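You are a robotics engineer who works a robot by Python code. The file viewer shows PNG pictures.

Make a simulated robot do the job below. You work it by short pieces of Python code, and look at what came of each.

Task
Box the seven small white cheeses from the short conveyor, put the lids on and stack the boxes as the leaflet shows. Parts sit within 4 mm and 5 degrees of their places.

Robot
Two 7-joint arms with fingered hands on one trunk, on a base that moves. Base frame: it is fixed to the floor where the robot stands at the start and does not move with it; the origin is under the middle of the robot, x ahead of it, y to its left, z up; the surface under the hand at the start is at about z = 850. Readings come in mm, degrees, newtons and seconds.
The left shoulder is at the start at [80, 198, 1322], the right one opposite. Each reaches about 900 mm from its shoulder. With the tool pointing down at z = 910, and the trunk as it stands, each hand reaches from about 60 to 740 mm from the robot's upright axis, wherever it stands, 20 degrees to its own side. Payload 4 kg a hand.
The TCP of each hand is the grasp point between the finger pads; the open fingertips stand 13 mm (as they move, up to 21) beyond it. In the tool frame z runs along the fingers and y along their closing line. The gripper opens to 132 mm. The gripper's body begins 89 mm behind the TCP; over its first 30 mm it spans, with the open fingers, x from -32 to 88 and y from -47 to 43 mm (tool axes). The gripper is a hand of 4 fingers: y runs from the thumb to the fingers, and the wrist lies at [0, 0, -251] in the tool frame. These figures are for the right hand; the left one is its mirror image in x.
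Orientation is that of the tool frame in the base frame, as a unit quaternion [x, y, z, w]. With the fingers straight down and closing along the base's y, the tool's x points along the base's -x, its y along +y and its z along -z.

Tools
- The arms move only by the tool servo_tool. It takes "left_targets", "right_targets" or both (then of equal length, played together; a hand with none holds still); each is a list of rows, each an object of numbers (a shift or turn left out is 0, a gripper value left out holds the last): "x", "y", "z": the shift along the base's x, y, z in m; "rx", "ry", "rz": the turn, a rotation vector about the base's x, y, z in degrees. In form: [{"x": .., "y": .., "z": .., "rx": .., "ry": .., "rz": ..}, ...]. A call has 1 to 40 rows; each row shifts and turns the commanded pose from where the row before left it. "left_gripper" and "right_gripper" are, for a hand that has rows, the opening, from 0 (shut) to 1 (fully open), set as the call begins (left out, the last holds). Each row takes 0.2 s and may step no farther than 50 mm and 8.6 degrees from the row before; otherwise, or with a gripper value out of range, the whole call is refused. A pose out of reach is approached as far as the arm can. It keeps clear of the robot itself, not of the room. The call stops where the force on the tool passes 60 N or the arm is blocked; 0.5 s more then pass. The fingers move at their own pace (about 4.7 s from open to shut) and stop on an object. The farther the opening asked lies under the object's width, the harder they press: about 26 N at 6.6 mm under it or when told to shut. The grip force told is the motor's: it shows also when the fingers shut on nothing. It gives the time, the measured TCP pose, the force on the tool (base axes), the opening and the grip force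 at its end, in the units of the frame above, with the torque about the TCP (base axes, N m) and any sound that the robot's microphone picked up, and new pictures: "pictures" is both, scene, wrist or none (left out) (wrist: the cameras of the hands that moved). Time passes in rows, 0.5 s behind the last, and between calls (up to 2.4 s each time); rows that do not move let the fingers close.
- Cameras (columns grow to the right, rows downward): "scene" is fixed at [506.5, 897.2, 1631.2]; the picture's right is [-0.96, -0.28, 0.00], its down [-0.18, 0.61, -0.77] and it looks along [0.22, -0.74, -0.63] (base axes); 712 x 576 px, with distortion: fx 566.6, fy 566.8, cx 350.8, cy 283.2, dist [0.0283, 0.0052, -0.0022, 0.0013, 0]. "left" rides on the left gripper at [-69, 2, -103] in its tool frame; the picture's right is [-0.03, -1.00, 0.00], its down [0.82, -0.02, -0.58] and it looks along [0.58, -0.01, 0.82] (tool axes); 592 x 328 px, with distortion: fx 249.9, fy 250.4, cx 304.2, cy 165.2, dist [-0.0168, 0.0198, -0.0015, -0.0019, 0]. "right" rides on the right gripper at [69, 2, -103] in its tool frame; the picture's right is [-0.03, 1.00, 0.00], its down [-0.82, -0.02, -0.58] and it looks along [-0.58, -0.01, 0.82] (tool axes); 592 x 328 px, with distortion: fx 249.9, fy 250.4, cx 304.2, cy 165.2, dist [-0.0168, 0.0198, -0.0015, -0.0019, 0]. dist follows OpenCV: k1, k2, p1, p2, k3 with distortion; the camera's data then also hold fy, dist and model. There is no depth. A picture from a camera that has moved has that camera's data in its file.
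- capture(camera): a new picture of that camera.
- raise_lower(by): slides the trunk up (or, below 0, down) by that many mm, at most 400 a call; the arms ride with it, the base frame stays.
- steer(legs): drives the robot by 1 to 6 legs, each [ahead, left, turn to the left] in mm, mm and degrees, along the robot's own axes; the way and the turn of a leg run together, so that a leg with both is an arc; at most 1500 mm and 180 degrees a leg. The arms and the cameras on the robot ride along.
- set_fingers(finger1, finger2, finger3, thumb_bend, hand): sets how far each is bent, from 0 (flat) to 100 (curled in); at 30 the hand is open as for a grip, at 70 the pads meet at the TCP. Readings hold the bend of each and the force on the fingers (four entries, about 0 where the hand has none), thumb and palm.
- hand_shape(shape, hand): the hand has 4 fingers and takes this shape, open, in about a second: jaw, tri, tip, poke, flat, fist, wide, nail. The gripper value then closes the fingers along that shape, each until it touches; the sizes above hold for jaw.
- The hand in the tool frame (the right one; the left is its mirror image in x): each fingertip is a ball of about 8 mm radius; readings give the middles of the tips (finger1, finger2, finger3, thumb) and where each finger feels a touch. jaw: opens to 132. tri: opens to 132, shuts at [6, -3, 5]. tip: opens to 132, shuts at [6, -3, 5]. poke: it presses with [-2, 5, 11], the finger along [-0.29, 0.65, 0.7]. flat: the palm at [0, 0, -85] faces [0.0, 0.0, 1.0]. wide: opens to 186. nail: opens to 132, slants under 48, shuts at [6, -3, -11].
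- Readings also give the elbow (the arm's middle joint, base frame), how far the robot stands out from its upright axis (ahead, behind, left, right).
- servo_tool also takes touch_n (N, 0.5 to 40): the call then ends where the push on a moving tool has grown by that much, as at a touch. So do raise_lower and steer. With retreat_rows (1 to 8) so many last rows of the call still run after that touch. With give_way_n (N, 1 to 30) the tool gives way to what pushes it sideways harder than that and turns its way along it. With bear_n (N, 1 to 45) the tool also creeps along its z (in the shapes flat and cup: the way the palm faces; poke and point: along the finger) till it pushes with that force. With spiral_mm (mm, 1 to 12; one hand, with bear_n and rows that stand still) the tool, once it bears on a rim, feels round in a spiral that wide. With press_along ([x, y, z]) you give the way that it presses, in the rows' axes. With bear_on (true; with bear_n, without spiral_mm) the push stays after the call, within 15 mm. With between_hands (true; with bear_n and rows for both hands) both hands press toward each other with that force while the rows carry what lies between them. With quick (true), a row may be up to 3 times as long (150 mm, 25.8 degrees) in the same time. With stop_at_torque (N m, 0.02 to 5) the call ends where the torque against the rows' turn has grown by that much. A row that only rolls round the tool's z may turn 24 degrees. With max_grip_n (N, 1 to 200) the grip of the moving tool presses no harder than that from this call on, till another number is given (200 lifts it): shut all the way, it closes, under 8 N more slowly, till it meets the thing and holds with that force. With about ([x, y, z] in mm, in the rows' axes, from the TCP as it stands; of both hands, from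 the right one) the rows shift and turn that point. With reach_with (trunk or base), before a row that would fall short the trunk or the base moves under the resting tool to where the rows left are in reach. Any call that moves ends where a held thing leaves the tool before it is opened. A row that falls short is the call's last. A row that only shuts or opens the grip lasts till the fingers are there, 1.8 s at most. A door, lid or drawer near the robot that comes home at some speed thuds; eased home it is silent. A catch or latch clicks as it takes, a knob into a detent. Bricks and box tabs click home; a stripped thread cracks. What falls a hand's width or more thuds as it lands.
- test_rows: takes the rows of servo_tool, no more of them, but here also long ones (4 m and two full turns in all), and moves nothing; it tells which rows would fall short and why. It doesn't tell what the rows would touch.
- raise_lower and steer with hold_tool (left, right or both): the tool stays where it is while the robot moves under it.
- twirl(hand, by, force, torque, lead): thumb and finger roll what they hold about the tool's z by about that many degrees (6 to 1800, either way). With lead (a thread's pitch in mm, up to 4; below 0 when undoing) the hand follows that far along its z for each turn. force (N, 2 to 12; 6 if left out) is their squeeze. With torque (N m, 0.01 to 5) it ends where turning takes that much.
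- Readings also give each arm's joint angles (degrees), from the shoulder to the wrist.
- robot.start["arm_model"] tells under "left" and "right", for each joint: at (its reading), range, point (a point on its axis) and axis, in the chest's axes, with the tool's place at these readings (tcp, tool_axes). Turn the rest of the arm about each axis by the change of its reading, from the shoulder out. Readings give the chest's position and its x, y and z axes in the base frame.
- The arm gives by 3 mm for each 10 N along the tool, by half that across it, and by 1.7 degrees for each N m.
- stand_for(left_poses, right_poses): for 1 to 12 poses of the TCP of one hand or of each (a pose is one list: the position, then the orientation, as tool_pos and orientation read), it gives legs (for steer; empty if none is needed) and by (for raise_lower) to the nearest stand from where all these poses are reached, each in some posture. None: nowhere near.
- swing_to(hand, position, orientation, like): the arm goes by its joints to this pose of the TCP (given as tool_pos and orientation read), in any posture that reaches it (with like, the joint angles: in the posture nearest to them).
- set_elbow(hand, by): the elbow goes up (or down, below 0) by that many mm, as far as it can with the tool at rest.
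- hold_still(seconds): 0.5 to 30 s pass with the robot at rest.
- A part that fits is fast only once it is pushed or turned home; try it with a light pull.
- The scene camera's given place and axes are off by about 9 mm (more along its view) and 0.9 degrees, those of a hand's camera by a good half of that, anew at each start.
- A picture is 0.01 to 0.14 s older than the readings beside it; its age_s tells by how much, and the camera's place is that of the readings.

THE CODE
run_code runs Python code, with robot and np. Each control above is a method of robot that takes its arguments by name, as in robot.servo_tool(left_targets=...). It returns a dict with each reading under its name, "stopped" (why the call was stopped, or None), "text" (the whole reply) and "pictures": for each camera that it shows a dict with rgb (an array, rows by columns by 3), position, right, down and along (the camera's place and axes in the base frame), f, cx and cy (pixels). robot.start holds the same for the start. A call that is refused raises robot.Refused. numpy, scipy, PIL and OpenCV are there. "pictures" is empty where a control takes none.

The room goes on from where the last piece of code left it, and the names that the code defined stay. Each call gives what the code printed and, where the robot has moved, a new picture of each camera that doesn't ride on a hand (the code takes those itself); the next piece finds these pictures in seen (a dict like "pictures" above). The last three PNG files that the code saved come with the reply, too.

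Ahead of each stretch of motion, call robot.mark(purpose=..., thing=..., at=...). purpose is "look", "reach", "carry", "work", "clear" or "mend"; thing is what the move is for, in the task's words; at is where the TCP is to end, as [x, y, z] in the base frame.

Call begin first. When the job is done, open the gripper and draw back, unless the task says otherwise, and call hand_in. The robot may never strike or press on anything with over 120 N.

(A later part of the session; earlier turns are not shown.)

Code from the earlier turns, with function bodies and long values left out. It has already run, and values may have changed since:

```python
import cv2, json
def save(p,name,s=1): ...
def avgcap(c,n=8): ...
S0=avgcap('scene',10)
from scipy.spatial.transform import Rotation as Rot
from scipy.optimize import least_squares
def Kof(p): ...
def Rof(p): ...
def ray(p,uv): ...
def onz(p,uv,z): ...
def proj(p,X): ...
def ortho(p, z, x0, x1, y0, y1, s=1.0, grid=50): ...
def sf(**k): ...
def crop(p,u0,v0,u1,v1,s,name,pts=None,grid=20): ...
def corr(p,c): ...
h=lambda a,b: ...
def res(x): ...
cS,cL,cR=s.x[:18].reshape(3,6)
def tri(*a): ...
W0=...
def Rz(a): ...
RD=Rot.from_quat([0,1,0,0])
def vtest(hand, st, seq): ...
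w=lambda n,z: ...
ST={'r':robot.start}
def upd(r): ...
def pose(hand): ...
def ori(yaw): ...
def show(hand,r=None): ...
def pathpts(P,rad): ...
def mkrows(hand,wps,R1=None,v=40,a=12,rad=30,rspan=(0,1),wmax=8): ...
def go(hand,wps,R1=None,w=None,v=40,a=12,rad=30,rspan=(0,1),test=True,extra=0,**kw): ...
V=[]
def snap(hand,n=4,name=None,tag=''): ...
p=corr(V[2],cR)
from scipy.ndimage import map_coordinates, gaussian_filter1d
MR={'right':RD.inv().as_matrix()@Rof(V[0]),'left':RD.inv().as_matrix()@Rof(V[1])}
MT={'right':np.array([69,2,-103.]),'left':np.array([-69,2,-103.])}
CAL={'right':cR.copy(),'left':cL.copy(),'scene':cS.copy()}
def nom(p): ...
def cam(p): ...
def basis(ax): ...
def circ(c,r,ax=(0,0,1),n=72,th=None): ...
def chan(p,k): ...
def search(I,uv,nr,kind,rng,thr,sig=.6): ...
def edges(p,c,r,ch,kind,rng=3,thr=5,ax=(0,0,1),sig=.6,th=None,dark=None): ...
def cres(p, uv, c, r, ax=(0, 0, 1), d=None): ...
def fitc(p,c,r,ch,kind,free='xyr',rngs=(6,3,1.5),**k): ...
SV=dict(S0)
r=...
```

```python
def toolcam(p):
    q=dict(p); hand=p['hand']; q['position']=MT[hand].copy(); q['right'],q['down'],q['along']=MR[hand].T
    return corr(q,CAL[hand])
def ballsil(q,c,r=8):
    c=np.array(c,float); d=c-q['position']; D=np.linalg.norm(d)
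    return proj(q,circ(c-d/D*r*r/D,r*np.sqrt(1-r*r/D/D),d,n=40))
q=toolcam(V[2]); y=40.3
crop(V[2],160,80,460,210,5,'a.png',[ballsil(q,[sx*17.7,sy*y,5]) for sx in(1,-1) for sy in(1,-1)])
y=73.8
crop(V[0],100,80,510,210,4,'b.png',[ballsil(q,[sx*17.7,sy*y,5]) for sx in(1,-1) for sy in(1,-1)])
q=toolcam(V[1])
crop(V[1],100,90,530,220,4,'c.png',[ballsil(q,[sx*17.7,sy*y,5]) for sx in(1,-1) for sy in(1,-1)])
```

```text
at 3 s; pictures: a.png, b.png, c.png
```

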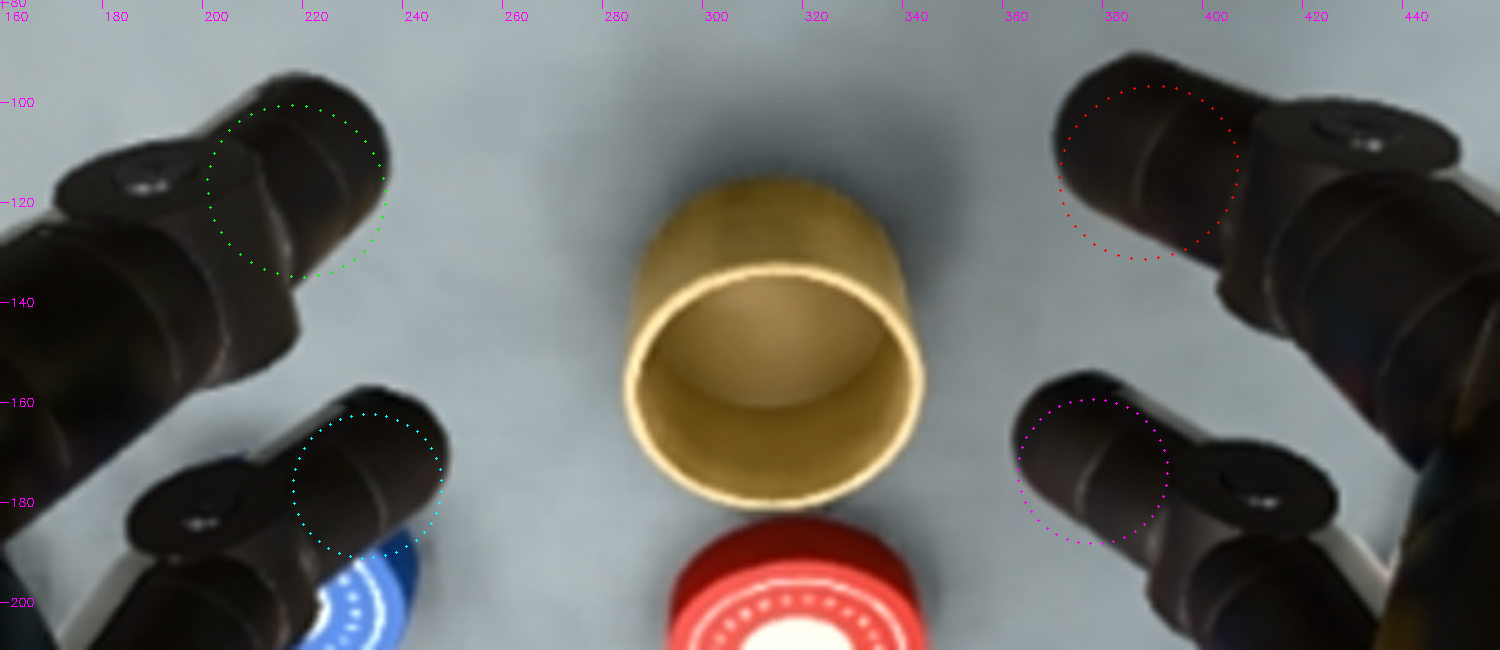

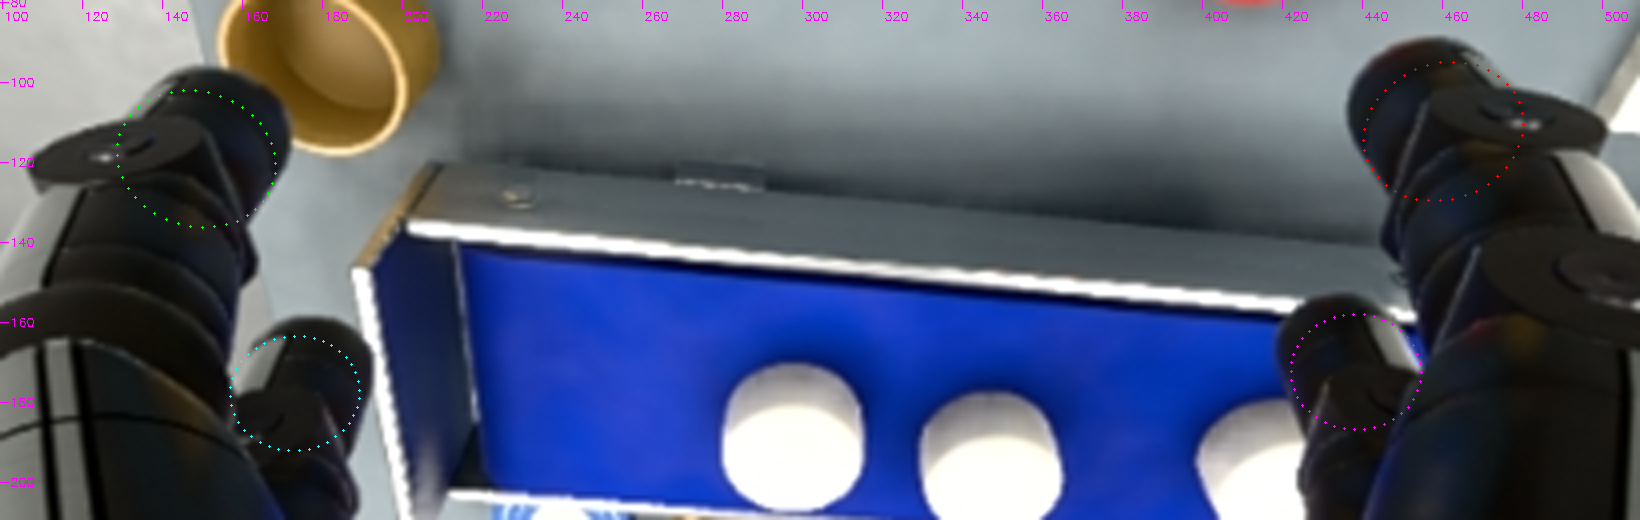

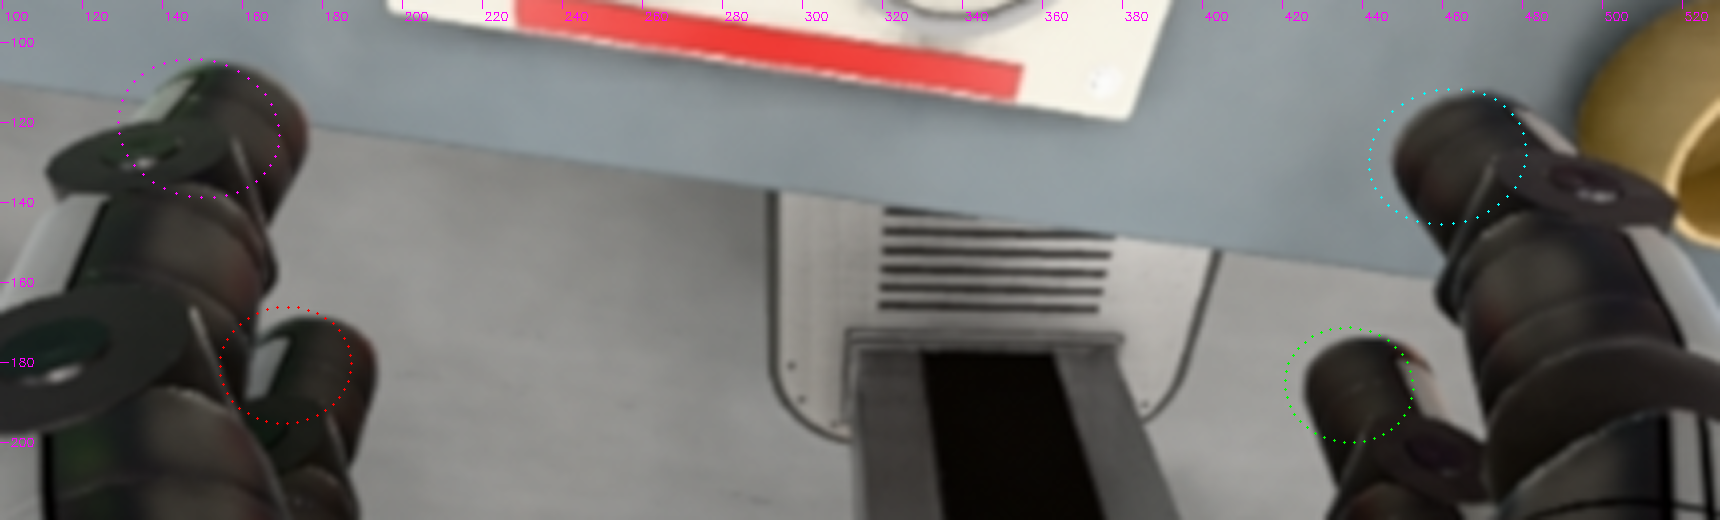

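```python
def balledges(p,c,a0,a1,rng):
    q=toolcam(p); d=np.array(c,float)-q['position']; D=np.linalg.norm(d); r=8
    uv=proj(q,circ(c-d/D*r*r/D,r*np.sqrt(1-r*r/D/D),d,n=60)); m=uv.mean(0); nr=uv-m; nr/=np.linalg.norm(nr,axis=1)[:,None]
    sg=1 if m[0]<300 else -1
    ang=np.degrees(np.arctan2(-nr[:,1],sg*nr[:,0])); k=(ang>a0)&(ang<a1)
    o,ok=search(chan(p,'r'),uv[k],nr[k],'rise',rng,8); return o[ok]
def ballres(q,uv,c,r,d=None):
    d=ray(q,uv) if d is None else d; v=np.array(c)-q['position']; t=d@v
    return (np.linalg.norm(v-d*t[:,None],axis=1)-r)/t*q['f']
def getballs(rng):
    B=[]
    for p,y,a0,a1 in[(V[0],73.8,-15,80),(V[2],40.3,-45,75),(V[1],73.8,-15,80)]:
        for sx in(1,-1):
            for sy in(1,-1):
                c=np.array([sx*17.7,sy*y,5]); B.append((p,c,balledges(p,c,a0,a1,rng)))
    return B
for it,rng in enumerate((9,3)):
    BALLS=getballs(rng)
    for hand in('right','left'):
        def f(x):
            CAL[hand]=x[:6].copy()
            return np.concatenate([x[:3]/3,x[3:6]/.35]+[ballres(toolcam(p),uv,c,x[6])/.5 for p,c,uv in BALLS if p['hand']==hand and len(uv)])
        s=least_squares(f,np.r_[CAL[hand],8],loss='soft_l1'); f(s.x); print(hand,s.x,np.median(np.abs(s.fun[6:]))*.5,np.std(s.fun[6:])*.5)
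q=toolcam(V[2]); y=40.3
crop(V[2],160,80,460,210,5,'a.png',[np.vstack([ballsil(q,[sx*17.7,sy*y,5]) for sx in(1,-1) for sy in(1,-1)]),np.vstack([b[2] for b in BALLS if b[0] is V[2]])])
crop(V[1],200,0,400,125,7,'b.png')
```

```text
right [-0.07  9.27 -4.3   1.24 -0.23  0.1   7.77] 0.35810034148674375 0.6258467685977298
left [-4.28 -2.04  0.14  0.5   0.14  0.2   8.58] 0.17837649294893437 0.2831695667000027
right [ 0.12  8.93 -4.72  1.04 -0.3   0.09  7.64] 0.3662203507997384 0.527250490528508
left [-3.46 -1.88 -0.08  0.54 -0.14  0.09  8.47] 0.18431307568984334 0.29829216881239384
at 3 s; pictures: a.png, b.png
```

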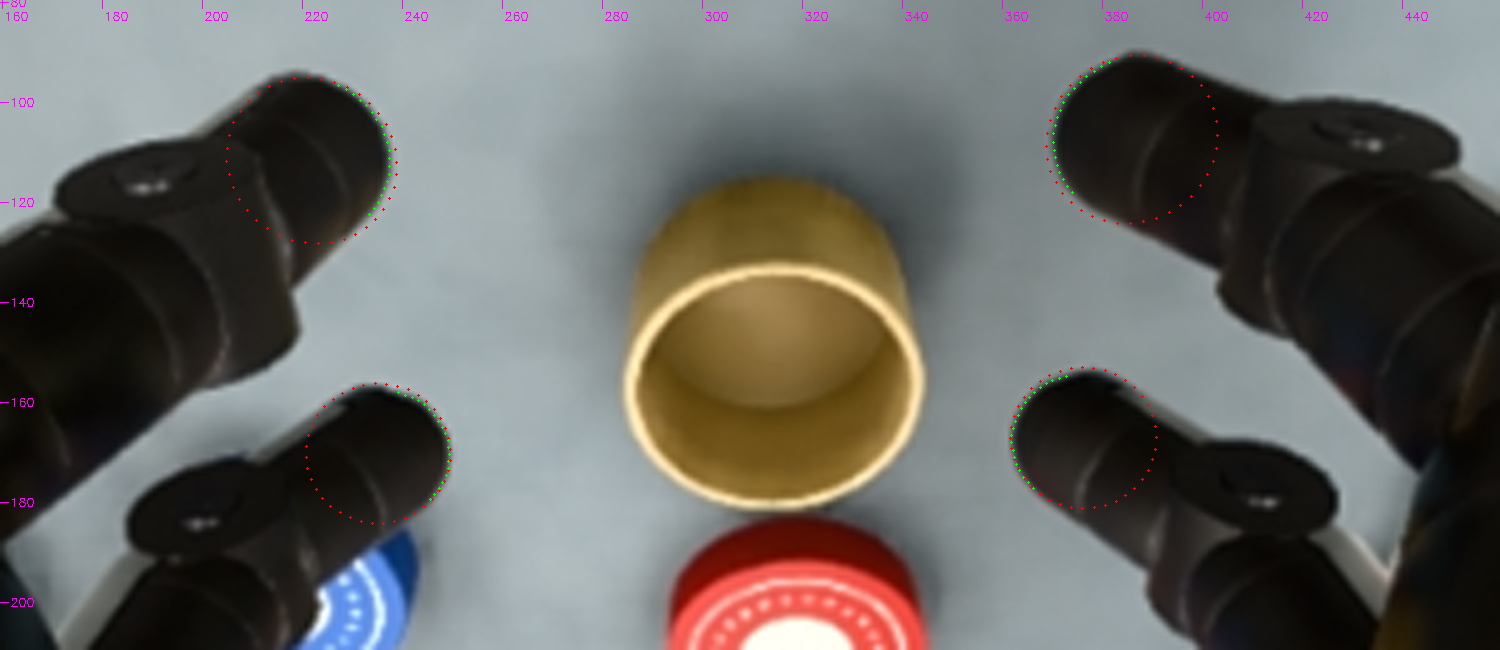

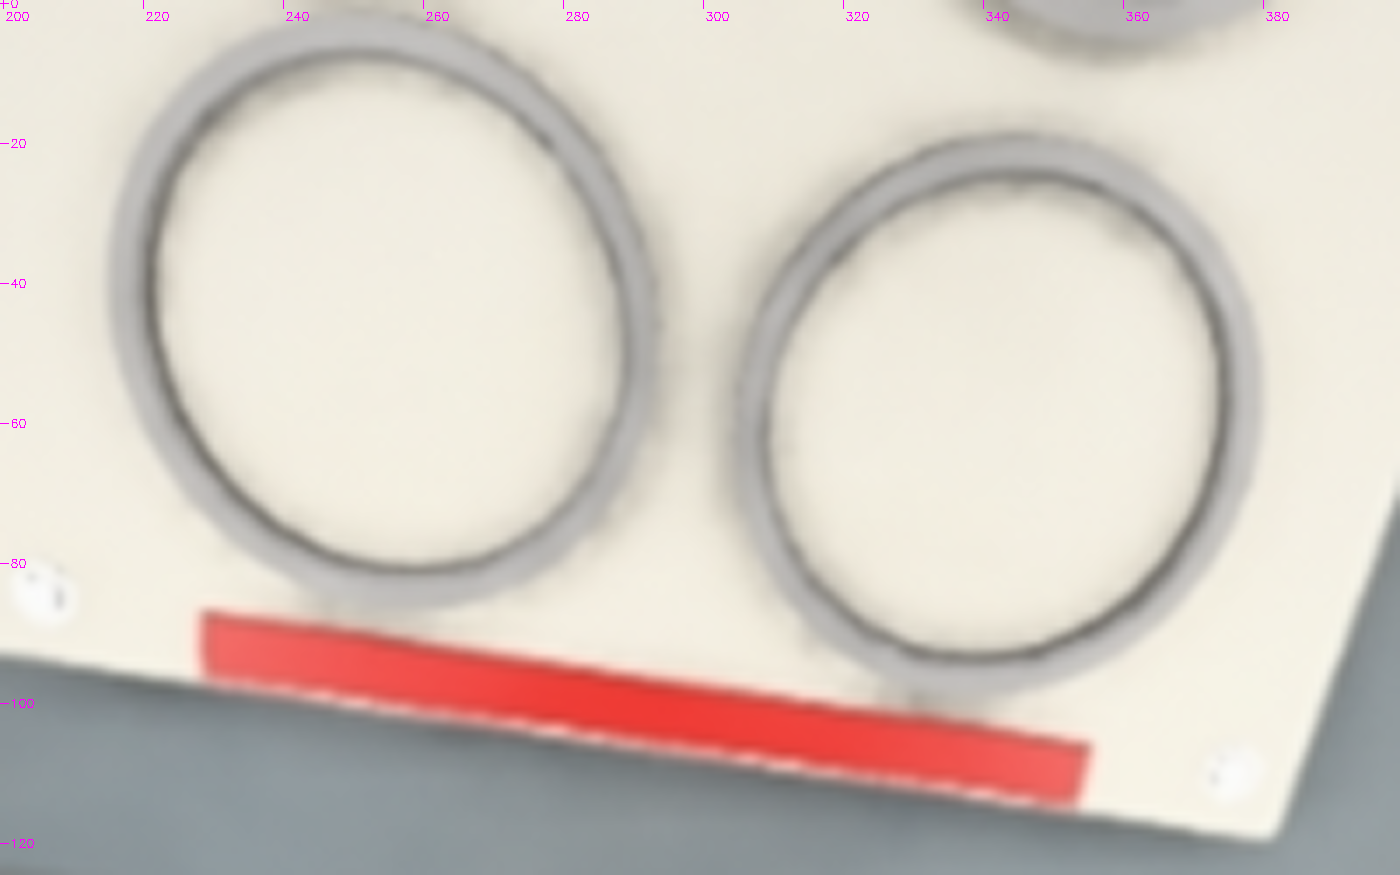

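```python
PAR={}; PRI={}
def addp(n,v,s=None,m=None):
    PAR[n]=np.atleast_1d(np.array(v,float)).copy()
    if s is not None: PRI[n]=(PAR[n].copy() if m is None else np.array(m,float),np.array(s,float))
addp('right',cR,[3]*3+[.35]*3,[0]*6); addp('left',cL,[3]*3+[.35]*3,[0]*6); addp('scene',cS,[7,7,12,.7,.7,.7],[0]*6)
for n,v,s in[('zt',849,5),('hb',34,5),('rbm',24.7,2),('rbo',25.7,2),('hl',15,4),('rl1',23.8,2),('rl0',13,2),('rlo',28.5,2),('zp',859,5),('hr',3,1),('ri',27,2),('ro',31,2),('ballr',8,.3),('sx',73,3),('sy',74,3),('zc',899,8),('hc',29,4),('rc',21.5,3),('ec',3,1)]: addp(n,v,s)
addp('plate',[557.3,185.8,-7],[10,10,3])
for n in W0:
    if n[0]!='r' or n=='red': addp(n,W0[n],[15,15])
PAR['B1'][:]=[466,-36]
RS={'rFR':(1,-1),'rFL':(1,1),'rNL':(-1,1),'rNR':(-1,-1),'mF':(1,0),'mN':(-1,0),'top':(0,0)}
def g(n): return PAR[n][0]
def ringxy(n):
    a=np.radians(PAR['plate'][2]); u=RS[n][0]*g('sx')/2; v=RS[n][1]*g('sy')/2
    return PAR['plate'][:2]+[u*np.cos(a)-v*np.sin(a),u*np.sin(a)+v*np.cos(a)]
def base(n):
    if n in RS: return np.r_[ringxy(n),g('zp')]
    x=PAR[n]
    if len(x)>=3: return x[:3].copy()
    return np.r_[x,g('zc') if n[0]=='c' else g('zt')]
MODE={'w':0.0}; STANCE={'i':0}
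def nom(p):
    if p.get('hand','scene')=='scene': return p
    if 'Rt' not in p: p['Rt']=Rof(p)@MR[p['hand']].T
    q=dict(p); q['position']=(1-MODE['w'])*(p['tcp']+p['Rt']@MT[p['hand']])+MODE['w']*p['position']; return q
def st2w(i,X=None,R=None):
    if not i: return X,R
    s=PAR['st%d'%i]; c=np.array([557,186,0.]); M=Rz(s[2]).as_matrix()
    return M@(X-c)+c+[s[0],s[1],0],(None if R is None else M@R)
def w2st(X,i=None):
    i=STANCE['i'] if i is None else i; X=np.array(X,float)
    if not i: return X
    s=PAR['st%d'%i]; c=np.array([557,186,0.]); return Rz(-s[2]).apply(X-c-[s[0],s[1],0])+c
def cam(p):
    hand=p.get('hand','scene'); q=corr(nom(p),PAR[hand])
    if hand!='scene':
        X,R=q['position'],np.array([q['right'],q['down'],q['along']]).T
        e=PAR.get('v%d'%p['id'])
        if e is not None:
            M=Rot.from_rotvec(np.radians(e[3:])).as_matrix(); X=M@(X-p['tcp'])+p['tcp']+e[:3]; R=M@R
        X,R=st2w(p.get('st',0),X,R); q['position']=X; q['right'],q['down'],q['along']=R.T
    return q
def toolcam(p):
    q=dict(p); hand=p['hand']; q['position']=MT[hand].copy(); q['right'],q['down'],q['along']=MR[hand].T
    return corr(q,PAR[hand])
Z=np.array([0,0,1.])
def cylres(q,d,b,r,hh,e):
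    # signed distance of rays to rounded cylinder (approx, px)
    o=q['position']; pts=np.vstack([circ(b+Z*e,r-e,n=120),circ(b+Z*(hh-e),r-e,n=120)])-o
    m=pts.mean(0); D=np.linalg.norm(m); u,v,w=basis(m)
    P=np.c_[pts@u,pts@v]/(pts@w)[:,None]; rr=e/(pts@w); X=np.c_[d@u,d@v]/(d@w)[:,None]
    t=np.linspace(0,2*np.pi,180,endpoint=False); N=np.c_[np.cos(t),np.sin(t)]
    sup=(P@N.T+rr[:,None]).max(0)
    return (X@N.T-sup).max(1)*q['f']
def fres(q,d,n,f):
    b=base(n); C=lambda z,r:cres(q,None,b+Z*z,r,Z,d)
    if f=='rim': return C(g('hb'),g('rbm'))
    if f=='foot': return C(0,g('rbo'))
    if f=='l1': return C(g('hl'),g('rl1'))
    if f=='lout': return np.minimum(C(g('hl'),g('rlo')),C(0,g('rlo')))
    if f=='rin': return np.maximum(C(0,g('ri')),C(g('hr'),g('ri')))
    if f=='rout': return np.minimum(C(0,g('ro')),C(g('hr'),g('ro')))
    if f=='sil': return cylres(q,d,b,g('rc'),g('hc'),g('ec'))
def notdark(p,uv,thr=70,k=7):
    M=cv2.erode(p['rgb'].max(2),np.ones((k,k),np.uint8)); return map_coordinates(M,[uv[:,1],uv[:,0]],order=0)>thr
def silpts(q,b,r,hh,e,ax=Z):
    P=np.vstack([circ(b+ax*z,rr,ax,n=90) for z,rr in[(0,r-e),(.3*e,r-.3*e),(e,r),(hh-e,r),(hh-.3*e,r-.3*e),(hh,r-e)]])
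    H=cv2.convexHull(proj(q,P).astype(np.float32))[:,0].astype(float); H=np.vstack([H,H[:1]])
    s=np.r_[0,np.cumsum(np.linalg.norm(np.diff(H,axis=0),axis=1))]; t=np.linspace(0,s[-1],72,endpoint=False)
    uv=np.c_[np.interp(t,s,H[:,0]),np.interp(t,s,H[:,1])]; tg=np.roll(uv,-1,0)-np.roll(uv,1,0); nr=np.c_[tg[:,1],-tg[:,0]]; nr/=np.linalg.norm(nr,axis=1)[:,None]
    return uv,nr*np.sign(((uv-uv.mean(0))*nr).sum(1))[:,None]
def extract(p,n,f,rng,q=None):
    q=q or cam(p); b=base(n); D=np.linalg.norm(b-q['position']); px=q['f']/D
    az=np.degrees(np.arctan2(*(q['position']-b)[1::-1]))
    if f=='rim': uv=edges(q,b+Z*g('hb'),g('rbm'),'rg','ridge',rng,6,sig=max(.8,1.1*px))
    if f=='foot': uv=edges(q,b,g('rbo'),'yel','fall',rng,5,th=az+np.arange(-50,51,5.))
    if f=='l1': uv=edges(q,b+Z*g('hl'),g('rl1'),'min','ridge',rng,5,sig=max(.8,.7*px))
    if f=='lout': uv=np.vstack([edges(q,b+Z*g('hl'),g('rlo'),'chr','fall',rng,8,th=az+180+np.arange(-75,76,5.)),edges(q,b,g('rlo'),'sat','fall',rng,8,th=az+np.arange(-60,61,5.))])
    if f=='rin': uv=edges(q,b+Z*1.5,g('ri')-.3,'lum','fall',rng,8)
    if f=='rout': uv=edges(q,b+Z*1.5,g('ro')+.3,'lum','rise',rng,6)
    if f=='sil':
        u,nr=silpts(q,b,g('rc'),g('hc'),g('ec')); o,ok=search(chan(p,'r'),u,nr,'fall',rng,20)
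        w=o+nr*3; ok&=map_coordinates(-chan(p,'yel'),[w[:,1],w[:,0]],order=1)>50; return o[ok]
    return uv[notdark(p,uv,45 if f in('lout','foot') else 55,5)] if len(uv) else uv
OBS={}
def undist(p,uv):
    n=cv2.undistortPoints(np.array(uv,float).reshape(-1,1,2),Kof(p),np.array(p['dist'])).reshape(-1,2); d=np.c_[n,np.ones(len(n))]; return d/np.linalg.norm(d,axis=1)[:,None]
def observe(p,n,fs,rngs=(6,3,1.5),quiet=False,minn=12):
    # local alignment by shifting camera in the plane, then store edge points
    q0=cam(p); sh=np.zeros(3); f=fs[0]
    def Q(x): q=dict(q0); q['position']=q0['position']-x; return q
    for rng in rngs:
        uv=extract(p,n,f,rng,Q(sh))
        if len(uv)<minn: print('  no',p['id'],n,f,len(uv)); return None
        d=ray(q0,uv); F=lambda x:np.r_[fres(Q(x),d,n,f),x[2]/30]
        s=least_squares(F,sh,loss='soft_l1',f_scale=.5); s=least_squares(F,s.x,loss='cauchy',f_scale=.3); sh=s.x
    txt=''
    for f in fs:
        uv=extract(p,n,f,1.5 if f==fs[0] else 2.5,Q(sh))
        if len(uv)<6: continue
        r=fres(Q(sh),ray(q0,uv),n,f); k=np.abs(r-np.median(r))<(.7 if f==fs[0] else 1.5)
        OBS[(p['id'],n,f)]=(p,uv[k],undist(p,uv[k])); txt+=' %s n%d m%.2f s%.2f'%(f,k.sum(),np.mean(r[k]),np.std(r[k]))
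    if p.get('hand')!='scene' and 'v%d'%p['id'] not in PAR: addp('v%d'%p['id'],[0]*6,[.5]*3+[.06]*3)
    if not quiet: print('  obs',p['id'],n,'shift',sh,txt)
    return sh
def ba(free=None,views=None,verbose=True):
    keys=[k for k in OBS if views is None or k[0] in views]
    used={k[1] for k in keys}|{'v%s'%k[0] for k in keys}
    if free is None: free=[n for n in PAR if n in used or n in GLOB or n.startswith('st')]
    free=[n for n in free if n in PAR]
    sz=np.cumsum([0]+[len(PAR[n]) for n in free]); pv={k[0]:OBS[k][0] for k in keys}
    def blocks(sel=None,balls=True,pri=free):
        C={}; out={}
        for k in (keys if sel is None else sel):
            if k[0] not in C: q=cam(pv[k[0]]); C[k[0]]=(q,np.array([q['right'],q['down'],q['along']]))
            q,RT=C[k[0]]; dc=OBS[k][2]
            out[k]=fres(q,dc@RT,k[1],k[2])/({'rim':.35,'l1':.35}.get(k[2],1.0))
        if balls:
            for i,(p,c,uv) in enumerate(BALLS):
                if len(uv): out[('ball',i)]=ballres(toolcam(p),uv,c,g('ballr'))/2.5
        for n in pri:
            if n in PRI: out[('pri',n)]=(PAR[n]-PRI[n][0])/PRI[n][1]
        return out
    for it in range(5):
        B=blocks(); off={}; o=0
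        for k in B: off[k]=slice(o,o+len(B[k])); o+=len(B[k])
        r=np.concatenate(list(B.values())); J=np.zeros((o,sz[-1]))
        for i,n in enumerate(free):
            if n in('right','left','scene'): sel=[k for k in keys if pv[k[0]].get('hand')==n]
            elif n in GLOB or n.startswith('st'): sel=keys
            else: sel=[k for k in keys if k[1]==n or 'v%s'%k[0]==n]
            for j in range(len(PAR[n])):
                PAR[n][j]+=1e-3
                for k,v in blocks(sel,n in('right','left','ballr'),[n]).items(): J[off[k],sz[i]+j]=(v-B[k])/1e-3
                PAR[n][j]-=1e-3
        H=J.T@J; dx=-np.linalg.solve(H+1e-9*np.eye(len(H)),J.T@r)
        for i,n in enumerate(free): PAR[n]+=dx[sz[i]:sz[i+1]]
        if np.abs(dx).max()<.02: break
    sd=np.sqrt(np.diag(np.linalg.inv(H+1e-9*np.eye(len(H))))); B=blocks()
    print('cost',sum((v**2).sum() for v in B.values()).round(1),'prior',sum((v**2).sum() for k,v in B.items() if k[0]=='pri').round(1))
    for i,n in enumerate(free):
        if verbose is True or (verbose and n in verbose): print(' ',n,PAR[n],'+-',sd[sz[i]:sz[i+1]])
GLOB=['right','left','scene','zt','hb','rbm','rbo','hl','rl1','rlo','zp','hr','ri','ro','ballr','sx','sy','zc','hc','rc','ec','plate']
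for v,ns in[(V[0],['B2','B3','B4','B5','B6']),(V[1],['B1']),(V[2],['B1']),(SV,['B3','B5','B6','B7'])]:
    for n in ns: observe(v,n,['rim','foot'] if n not in('B4','B5') else ['rim'],(3,2,1.5))
for v,ns in[(V[0],['red','bl1','bl2','bl3']),(V[1],['g1']),(V[2],['red']),(SV,['g1','g2','blL','red'])]:
    for n in ns: observe(v,n,['l1','lout'] if v is not SV and n!='bl2' else ['l1'],(2,1.5,1))
for v,ns in[(V[1],['rNL','rNR']),(V[0],['rFR']),(V[2],['rNR','rFR','rNL']),(SV,['rNL','rFL','rFR','rNR'])]:
    for n in ns: observe(v,n,['rin'],(3,2,1.5))
for v,ns in[(V[0],['c1','c2','c3']),(SV,['c%d'%i for i in range(1,8)])]:
    for n in ns: observe(v,n,['sil'],(4,2,1.5))
ba()
```

```text
obs 0 B2 shift [-1.27  1.33 -0.71]  rim n60 m0.01 s0.07 foot n16 m-0.07 s0.06
  obs 0 B3 shift [-2.3   2.43 -1.29]  rim n58 m0.00 s0.05 foot n21 m-0.36 s0.11
  obs 0 B4 shift [-1.76  0.25 -3.02]  rim n72 m-0.00 s0.08
  obs 0 B5 shift [-4.26  0.09 -1.86]  rim n64 m-0.02 s0.17
  obs 0 B6 shift [-5.85  1.13 -1.43]  rim n72 m0.00 s0.09 foot n21 m-0.67 s0.06
  obs 1 B1 shift [2.92 1.52 2.48]  rim n68 m0.00 s0.05 foot n21 m-0.63 s0.09
  obs 2 B1 shift [ 2.04  0.99 -3.49]  rim n72 m-0.00 s0.12 foot n21 m-0.27 s0.11
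  obs S0 B3 shift [-2.76 41.59 20.89]  rim n72 m0.01 s0.16 foot n21 m-0.97 s0.07
  obs S0 B5 shift [-3.98 14.2   3.93]  rim n58 m0.01 s0.16
  obs S0 B6 shift [-8.24 25.85  9.13]  rim n68 m0.02 s0.14 foot n21 m-0.66 s0.07
  obs S0 B7 shift [-0.21 -0.12 -2.69]  rim n72 m-0.00 s0.07 foot n21 m-0.43 s0.07
  obs 0 red shift [-1.66 -0.59 -0.45]  l1 n72 m0.00 s0.08 lout n56 m0.33 s0.10
  obs 0 bl1 shift [-2.06  0.37 -0.19]  l1 n53 m-0.00 s0.06 lout n38 m0.65 s0.29
  obs 0 bl2 shift [ 4.15 -1.88 -1.75]  l1 n43 m0.04 s0.33
  obs 0 bl3 shift [19.11 -2.05 -9.4 ]  l1 n42 m-0.04 s0.31 lout n6 m-2.11 s0.17
  obs 1 g1 shift [-0.13 -1.22  0.74]  l1 n19 m0.01 s0.26 lout n8 m0.20 s0.83
  obs 2 red shift [ 1.06 -0.86 -0.07]  l1 n37 m0.06 s0.37 lout n7 m-0.18 s0.87
  obs S0 g1 shift [0.73 4.12 2.14]  l1 n72 m0.01 s0.11
  obs S0 g2 shift [-0.98  2.37  0.43]  l1 n72 m-0.00 s0.11
  obs S0 blL shift [-2.46  1.51 -1.56]  l1 n72 m-0.00 s0.10
  obs S0 red shift [-0.08  7.95  3.13]  l1 n51 m0.04 s0.22
  obs 1 rNL shift [0.13 1.36 6.01]  rin n72 m0.00 s0.10
  obs 1 rNR shift [-0.2   2.56  6.14]  rin n71 m-0.00 s0.09
  obs 0 rFR shift [ -9.38 -21.11  19.66]  rin n47 m0.01 s0.22
  obs 2 rNR shift [ 0.15  4.04 -2.65]  rin n25 m-0.01 s0.04
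  no 2 rFR rin 0
  obs 2 rNL shift [-5.57 -7.24  3.79]  rin n22 m0.07 s0.27
  obs S0 rNL shift [-1.09 32.82 36.26]  rin n62 m0.02 s0.26
  obs S0 rFL shift [-4.23 32.29 35.25]  rin n64 m0.02 s0.26
  obs S0 rFR shift [-3.27 31.9  30.68]  rin n63 m-0.00 s0.28
  obs S0 rNR shift [-0.47 28.84 27.8 ]  rin n36 m0.01 s0.33
  obs 0 c1 shift [ 2.79 -0.05  1.19]  sil n51 m0.06 s0.34
  obs 0 c2 shift [-6.1  -0.77 13.6 ]  sil n43 m0.01 s0.18
  obs 0 c3 shift [0.37 2.23 5.11]  sil n29 m0.01 s0.15
  obs S0 c1 shift [  4.49 -21.62 -10.07]  sil n58 m-0.02 s0.33
  obs S0 c2 shift [  6.73 -32.27 -17.26]  sil n52 m0.03 s0.30
  obs S0 c3 shift [  8.84 -37.78 -24.86]  sil n69 m0.10 s0.32
  obs S0 c4 shift [  8.72 -28.53 -23.2 ]  sil n62 m0.04 s0.30
  obs S0 c5 shift [  7.72 -19.5  -17.64]  sil n66 m0.02 s0.31
  obs S0 c6 shift [  7.84 -13.8  -15.46]  sil n65 m0.04 s0.28
  obs S0 c7 shift [  7.65  -8.45 -13.94]  sil n68 m0.05 s0.30
cost 606.7 prior 91.1
  right [-2.35  5.51 -3.52 -0.28  0.66  0.29] +- [0.31 0.31 0.64 0.07 0.11 0.09]
  left [-1.52 -2.37 -1.36  0.14 -0.72  0.12] +- [0.42 0.61 0.62 0.22 0.11 0.12]
  scene [10.15 -8.35 10.17  0.46  0.9   0.44] +- [1.84 1.48 2.29 0.06 0.09 0.07]
  zt [850.99] +- [0.83]
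  hb [32.53] +- [0.41]
  rbm [24.84] +- [0.06]
  rbo [26.06] +- [0.25]
  hl [15.23] +- [0.45]
  rl1 [23.99] +- [0.05]
  rlo [29.18] +- [0.15]
  zp [864.98] +- [0.85]
  hr [0.38] +- [0.45]
  ri [27.21] +- [0.12]
  ro [31.] +- [2.]
  ballr [8.04] +- [0.19]
  sx [74.14] +- [0.33]
  sy [73.23] +- [0.27]
  zc [912.26] +- [0.9]
  hc [25.39] +- [1.06]
  rc [21.85] +- [0.15]
  ec [3.57] +- [0.85]
  plate [558.61 189.16  -7.87] +- [0.59 0.53 0.17]
  B1 [467.75 -32.87] +- [0.45 0.36]
  B2 [ 524.88 -241.26] +- [0.63 0.57]
  B3 [ 594.19 -315.55] +- [0.76 0.75]
  B4 [ 823.98 -133.46] +- [0.88 0.77]
  B5 [ 800.28 -210.28] +- [0.89 0.78]
  B6 [ 915.3  -314.34] +- [1.2  1.08]
  B7 [1031.35  416.23] +- [1.53 1.41]
  bl1 [ 522.34 -151.97] +- [0.55 0.45]
  bl2 [ 807.6  -284.86] +- [1.04 0.92]
  bl3 [ 950.33 -204.16] +- [1.28 1.04]
  blL [917.37 488.18] +- [1.38 1.36]
  g1 [549.8  353.19] +- [0.8  0.83]
  g2 [663.29 380.96] +- [0.91 0.94]
  red [556.85 -39.51] +- [0.5  0.39]
  c1 [ 701.86 -180.13] +- [0.76 0.64]
  c2 [ 714.97 -116.72] +- [0.75 0.62]
  c3 [720.83 -22.47] +- [0.72 0.64]
  c4 [740.12 138.42] +- [0.83 0.84]
  c5 [757.35 249.07] +- [0.91 0.93]
  c6 [775.76 375.17] +- [1.07 1.09]
  c7 [789.44 514.07] +- [1.26 1.3 ]
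  v0 [ 1.64 -0.39 -0.13 -0.08 -0.11  0.05] +- [0.41 0.42 0.37 0.05 0.06 0.05]
  v1 [-0.06 -1.17  0.5  -0.    0.   -0.02] +- [0.46 0.45 0.42 0.06 0.06 0.06]
  v2 [-1.62  1.57 -0.52  0.13  0.09 -0.05] +- [0.4  0.36 0.38 0.05 0.06 0.05]
at 3 s; pictures: none, as the robot has not moved
```

```python
def observe(p,n,fs,rngs=(6,3,1.5),quiet=False,minn=12,zs=1.0,sh0=None):
    q0=cam(p); sh=np.zeros(3) if sh0 is None else np.array(sh0,float); f=fs[0]
    def Q(x): q=dict(q0); q['position']=q0['position']-x; return q
    for rng in rngs:
        uv=extract(p,n,f,rng,Q(sh))
        if len(uv)<minn: print('  no',p['id'],n,f,len(uv)); return None
        d=ray(q0,uv); F=lambda x:fres(Q(x),d,n,f)
        s=least_squares(lambda x:F(np.r_[x,0]),sh[:2],loss='soft_l1',f_scale=.5); s=least_squares(lambda x:F(np.r_[x,0]),s.x,loss='cauchy',f_scale=.5); sh=np.r_[s.x,0]
    txt=''
    for f in fs:
        uv=extract(p,n,f,2 if f!='l1' else 1.3,Q(sh))
        if len(uv)<6: continue
        r=fres(Q(sh),ray(q0,uv),n,f); k=np.abs(r-np.median(r))<(.6 if f!='foot' else 1.2)
        OBS[(p['id'],n,f)]=(p,uv[k],undist(p,uv[k])); txt+=' %s n%d m%.2f s%.2f'%(f,k.sum(),np.mean(r[k]),np.std(r[k]))
    if p.get('hand')!='scene' and 'v%d'%p['id'] not in PAR: addp('v%d'%p['id'],[0]*6,[.5]*3+[.06]*3)
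    if not quiet: print('  obs',p['id'],n,'shift',sh[:2],txt)
    return sh
def overlay(p,name,s=2.5,box=None):
    H,Wd=p['rgb'].shape[:2]; box=box or (0,0,Wd,H)
    crop(p,*box,s,name,[OBS[k][1] for k in OBS if k[0]==p['id']],grid=20 if s>3 else 50)
OBS.clear()
PAR['bl3'][:]=[931,-204]; PAR['bl2'][:]=[795,-282]; PAR['hr'][:]=3; PAR['zp'][:]=862
def redo():
  for v,ns in[(V[0],['B2','B3','B4','B5','B6']),(V[1],['B1']),(V[2],['B1']),(SV,['B3','B5','B6','B7'])]:
    for n in ns: observe(v,n,['rim','foot'] if n not in('B4','B5') else ['rim'],(3,2,1.5))
  for v,ns in[(V[0],['red','bl1','bl2','bl3']),(V[1],['g1']),(V[2],['red']),(SV,['g1','g2','blL','red'])]:
    for n in ns: observe(v,n,['lout','l1'],(4,2,1.5))
  for v,ns in[(V[1],['rNL','rNR']),(V[0],['rFR']),(V[2],['rNR','rFR','rNL']),(SV,['rNL','rFL','rFR','rNR'])]:
    for n in ns: observe(v,n,['rin'],(5,2,1.5))
  for v,ns in[(V[0],['c1','c2','c3']),(SV,['c%d'%i for i in range(1,8)])]:
    for n in ns: observe(v,n,['sil'],(4,2,1.5))
redo()
for w_ in(0,1):
    MODE['w']=w_; ba(verbose=['right','left','scene','zt','hb','zp','hr','v0','v1','v2','B1','zc','hc'])
overlay(V[0],'a.png'); overlay(V[2],'b.png'); overlay(V[1],'c.png')
```

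```text
obs 0 B2 shift [-0.01 -0.01]  rim n60 m0.01 s0.07 foot n15 m0.12 s0.09
  obs 0 B3 shift [-0.02  0.02]  rim n58 m-0.03 s0.05 foot n21 m-0.02 s0.06
  obs 0 B4 shift [ 0.01 -0.02]  rim n72 m0.07 s0.08
  obs 0 B5 shift [0.19 0.03]  rim n63 m0.06 s0.15
  obs 0 B6 shift [-0.23 -0.07]  rim n72 m0.05 s0.08 foot n21 m-0.09 s0.08
  obs 1 B1 shift [-0.02 -0.05]  rim n68 m-0.09 s0.08 foot n21 m0.02 s0.05
  obs 2 B1 shift [-0.    0.01]  rim n72 m-0.14 s0.13 foot n21 m-0.10 s0.15
  obs S0 B3 shift [ 0.13 -0.24]  rim n70 m0.21 s0.15 foot n21 m0.00 s0.06
  obs S0 B5 shift [-0.31 -0.2 ]  rim n58 m0.06 s0.16
  obs S0 B6 shift [0.15 0.25]  rim n67 m0.13 s0.13 foot n21 m0.05 s0.08
  obs S0 B7 shift [0.02 0.03]  rim n72 m0.06 s0.07 foot n21 m0.05 s0.06
  obs 0 red shift [0.1  0.13]  lout n56 m0.04 s0.08 l1 n72 m0.07 s0.11
  obs 0 bl1 shift [ 0.15 -0.03]  lout n31 m0.06 s0.09 l1 n54 m-0.06 s0.09
  obs 0 bl2 shift [ 4.55 -0.05]  lout n31 m0.01 s0.08 l1 n48 m-0.07 s0.17
  obs 0 bl3 shift [6.21 1.49]  lout n56 m-0.16 s0.07 l1 n42 m-0.01 s0.31
  no 1 g1 lout 11
  obs 2 red shift [-5.19  2.55]  lout n56 m-0.43 s0.11 l1 n72 m-0.26 s0.23
  obs S0 g1 shift [-0.09  0.12]  lout n53 m-0.09 s0.07 l1 n72 m-0.01 s0.12
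  obs S0 g2 shift [-0.06  0.11]  lout n50 m-0.04 s0.08 l1 n72 m-0.03 s0.11
  obs S0 blL shift [ 0.17 -0.08]  lout n40 m0.01 s0.07 l1 n72 m0.01 s0.12
  obs S0 red shift [-0.09 -0.65]  lout n46 m-0.14 s0.11 l1 n47 m0.04 s0.28
  obs 1 rNL shift [-0.37  0.65]  rin n71 m0.34 s0.12
  obs 1 rNR shift [-0.45 -0.18]  rin n71 m0.21 s0.10
  obs 0 rFR shift [ 1.54 -1.35]  rin n35 m0.24 s0.33
  obs 2 rNR shift [-3.19  4.46]  rin n20 m0.08 s0.23
  no 2 rFR rin 0
  obs 2 rNL shift [1.03 0.06]  rin n30 m0.01 s0.26
  obs S0 rNL shift [ 0.46 -3.04]  rin n58 m0.48 s0.26
  obs S0 rFL shift [ 0.01 -2.56]  rin n59 m0.37 s0.30
  obs S0 rFR shift [ 0.94 -2.84]  rin n51 m0.25 s0.23
  obs S0 rNR shift [ 1.44 -4.11]  rin n31 m0.09 s0.20
  obs 0 c1 shift [-0.17 -0.03]  sil n62 m0.08 s0.12
  obs 0 c2 shift [0.12 0.03]  sil n56 m0.10 s0.15
  obs 0 c3 shift [0.53 0.26]  sil n32 m0.00 s0.09
  obs S0 c1 shift [0.24 0.74]  sil n59 m0.00 s0.12
  obs S0 c2 shift [0.1  0.35]  sil n60 m0.06 s0.14
  obs S0 c3 shift [-0.25 -0.29]  sil n72 m0.00 s0.09
  obs S0 c4 shift [0.1  0.03]  sil n72 m0.03 s0.13
  obs S0 c5 shift [0.01 0.01]  sil n72 m0.01 s0.14
  obs S0 c6 shift [0.04 0.04]  sil n72 m0.02 s0.12
  obs S0 c7 shift [-0.01  0.02]  sil n72 m-0.04 s0.11
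cost 308.6 prior 32.5
  right [-1.33  5.26 -4.47 -0.42  0.29  0.1 ] +- [0.31 0.31 0.66 0.07 0.11 0.1 ]
  left [-3.5  -2.33 -1.45  0.2  -0.04 -0.04] +- [0.51 0.62 0.64 0.22 0.14 0.13]
  scene [ 6.52 -4.31  2.42  0.6   1.05  0.53] +- [1.95 1.46 2.33 0.06 0.09 0.07]
  zt [850.09] +- [0.8]
  hb [32.96] +- [0.32]
  zp [861.95] +- [0.87]
  hr [0.68] +- [0.48]
  zc [911.21] +- [0.91]
  hc [25.75] +- [1.06]
  B1 [469.79 -34.65] +- [0.46 0.36]
  v0 [ 0.33  0.08 -0.11  0.02  0.02  0.  ] +- [0.41 0.42 0.38 0.05 0.06 0.05]
  v1 [ 0.34 -0.51 -0.01 -0.01 -0.    0.01] +- [0.46 0.45 0.45 0.06 0.06 0.06]
  v2 [-0.69  0.39  0.02 -0.01 -0.03  0.01] +- [0.4  0.36 0.38 0.05 0.06 0.06]
cost 304.5 prior 29.3
  right [-1.26  5.27 -4.16 -0.42  0.26  0.02] +- [0.31 0.31 0.66 0.07 0.11 0.1 ]
  left [-3.58 -2.52 -1.35  0.11 -0.06 -0.08] +- [0.51 0.62 0.64 0.22 0.14 0.13]
  scene [ 7.58 -4.98  3.89  0.61  0.97  0.48] +- [1.95 1.46 2.33 0.06 0.09 0.07]
  zt [850.64] +- [0.8]
  hb [32.98] +- [0.32]
  zp [862.37] +- [0.87]
  hr [0.74] +- [0.48]
  zc [911.71] +- [0.91]
  hc [25.76] +- [1.06]
  B1 [470.69 -35.5 ] +- [0.46 0.36]
  v0 [-0.42 -0.05  0.01  0.03  0.03  0.02] +- [0.41 0.42 0.38 0.05 0.06 0.05]
  v1 [ 0.22 -0.02  0.08  0.    0.    0.01] +- [0.46 0.45 0.45 0.06 0.06 0.06]
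  v2 [ 0.16  0.05 -0.21 -0.02 -0.04 -0.01] +- [0.4  0.36 0.38 0.05 0.06 0.06]
at 3 s; pictures: a.png, b.png, c.png
```

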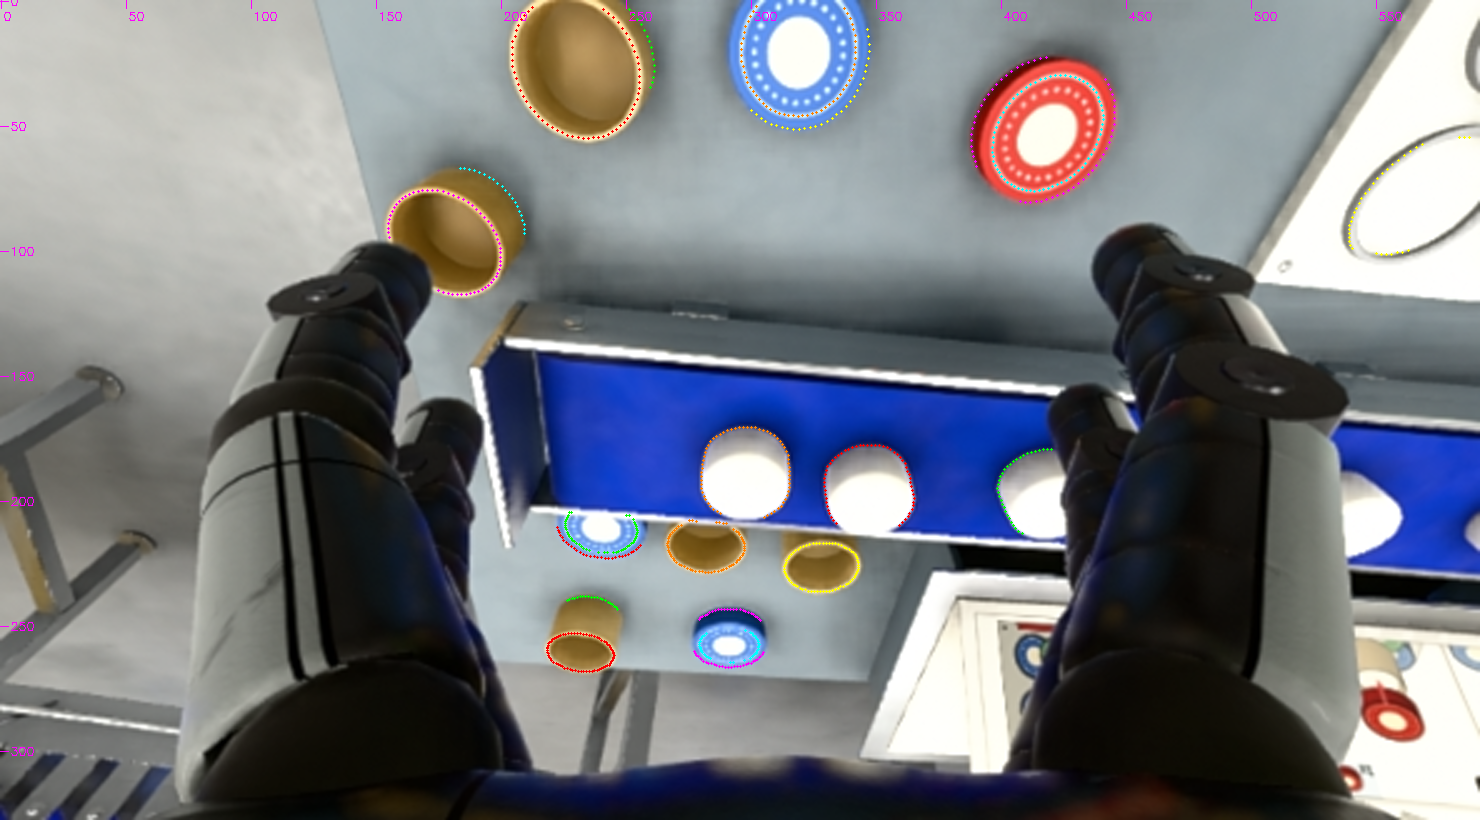

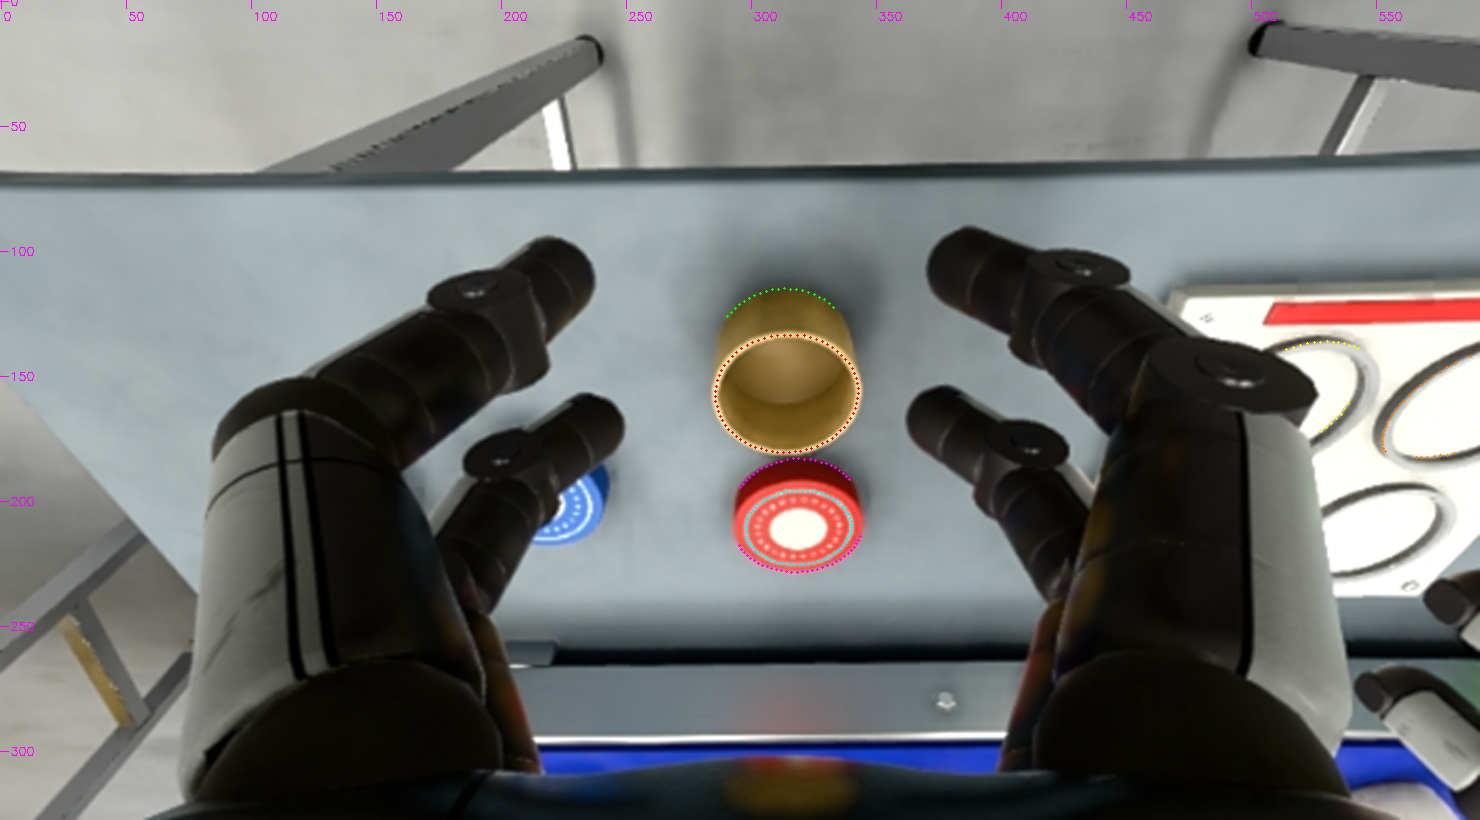

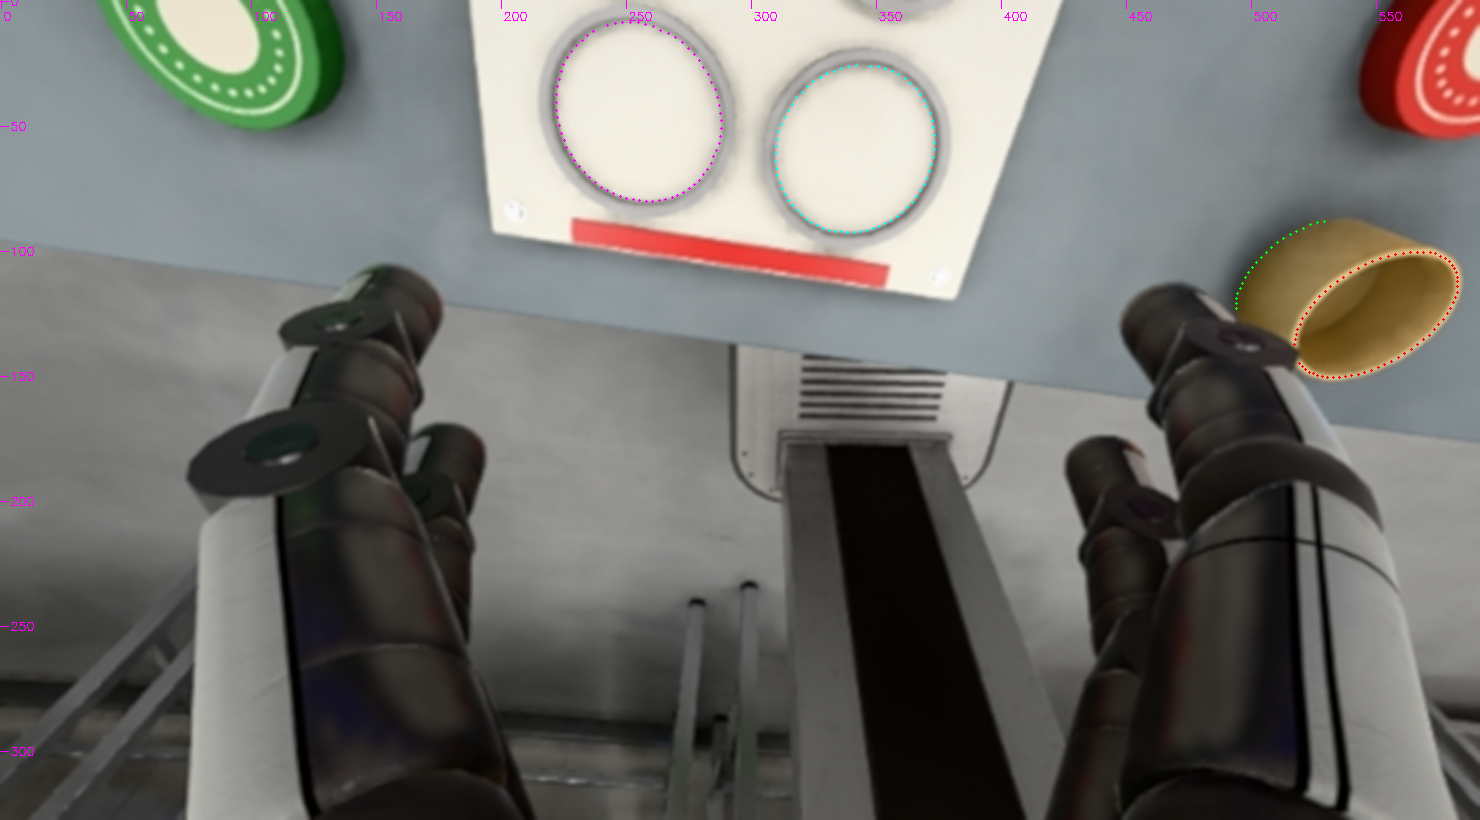

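```python
MODE['w']=.5
for k in [(2,'rNL','rin'),(2,'rNR','rin'),(0,'rFR','rin'),(0,'bl3','l1'),('S0','red','l1')]: OBS.pop(k,None)
ba(verbose=['right','zt','B1','rc','hc','zc','ec','rlo','hl','rbo','ri','sx','sy','plate'])
b=base('B1')
go('right',[[b[0],b[1],925],[b[0],b[1],875]],ori(-7.5),w=57,v=30,a=10,rad=25)
p=snap('right',4,'a.png','B1 around'); observe(p,'B1',['rim','foot'],(8,3,1.5)); observe(p,'red',['lout','l1'],(6,3,1.5))
print(p['R'].inv().apply(p['position']-p['tcp']))
```

```text
cost 211.2 prior 28.6
  right [-1.12  5.36 -4.21 -0.37  0.19  0.09] +- [0.35 0.31 0.68 0.08 0.13 0.1 ]
  zt [850.14] +- [0.82]
  rbo [26.18] +- [0.24]
  hl [14.77] +- [0.32]
  rlo [29.36] +- [0.13]
  ri [27.23] +- [0.15]
  sx [73.6] +- [0.45]
  sy [73.71] +- [0.35]
  zc [911.19] +- [0.93]
  hc [25.71] +- [1.06]
  rc [22.03] +- [0.13]
  ec [3.82] +- [0.84]
  plate [559.41 189.77  -7.33] +- [0.62 0.57 0.18]
  B1 [470.55 -35.42] +- [0.48 0.39]
t 4.7 stop None | pos [471.7, -36.6, 874.9] rot [-7.68  0.35 -0.09] F [-1.7, -0.4, 0.6] w 57.5 gf 0.1 ff [0.0, 0.0, 0.1, 0.1, 0.0, 0.0] chest [2.7, 0.0, 1321.9]
    right joints allow a turn about the tool's z of: [120.0, -250.0]
view 4 B1 around [404.  -24.6 979.5] [0. 0. 0.]
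  obs 4 B1 shift [0.97 0.9 ]  rim n66 m-0.10 s0.16 foot n15 m0.28 s0.11
  obs 4 red shift [0.31 0.9 ]  lout n48 m-0.15 s0.12 l1 n72 m-0.16 s0.27
[  69.31    2.59 -104.2 ]
at 5 s; pictures: scene, a.png
```

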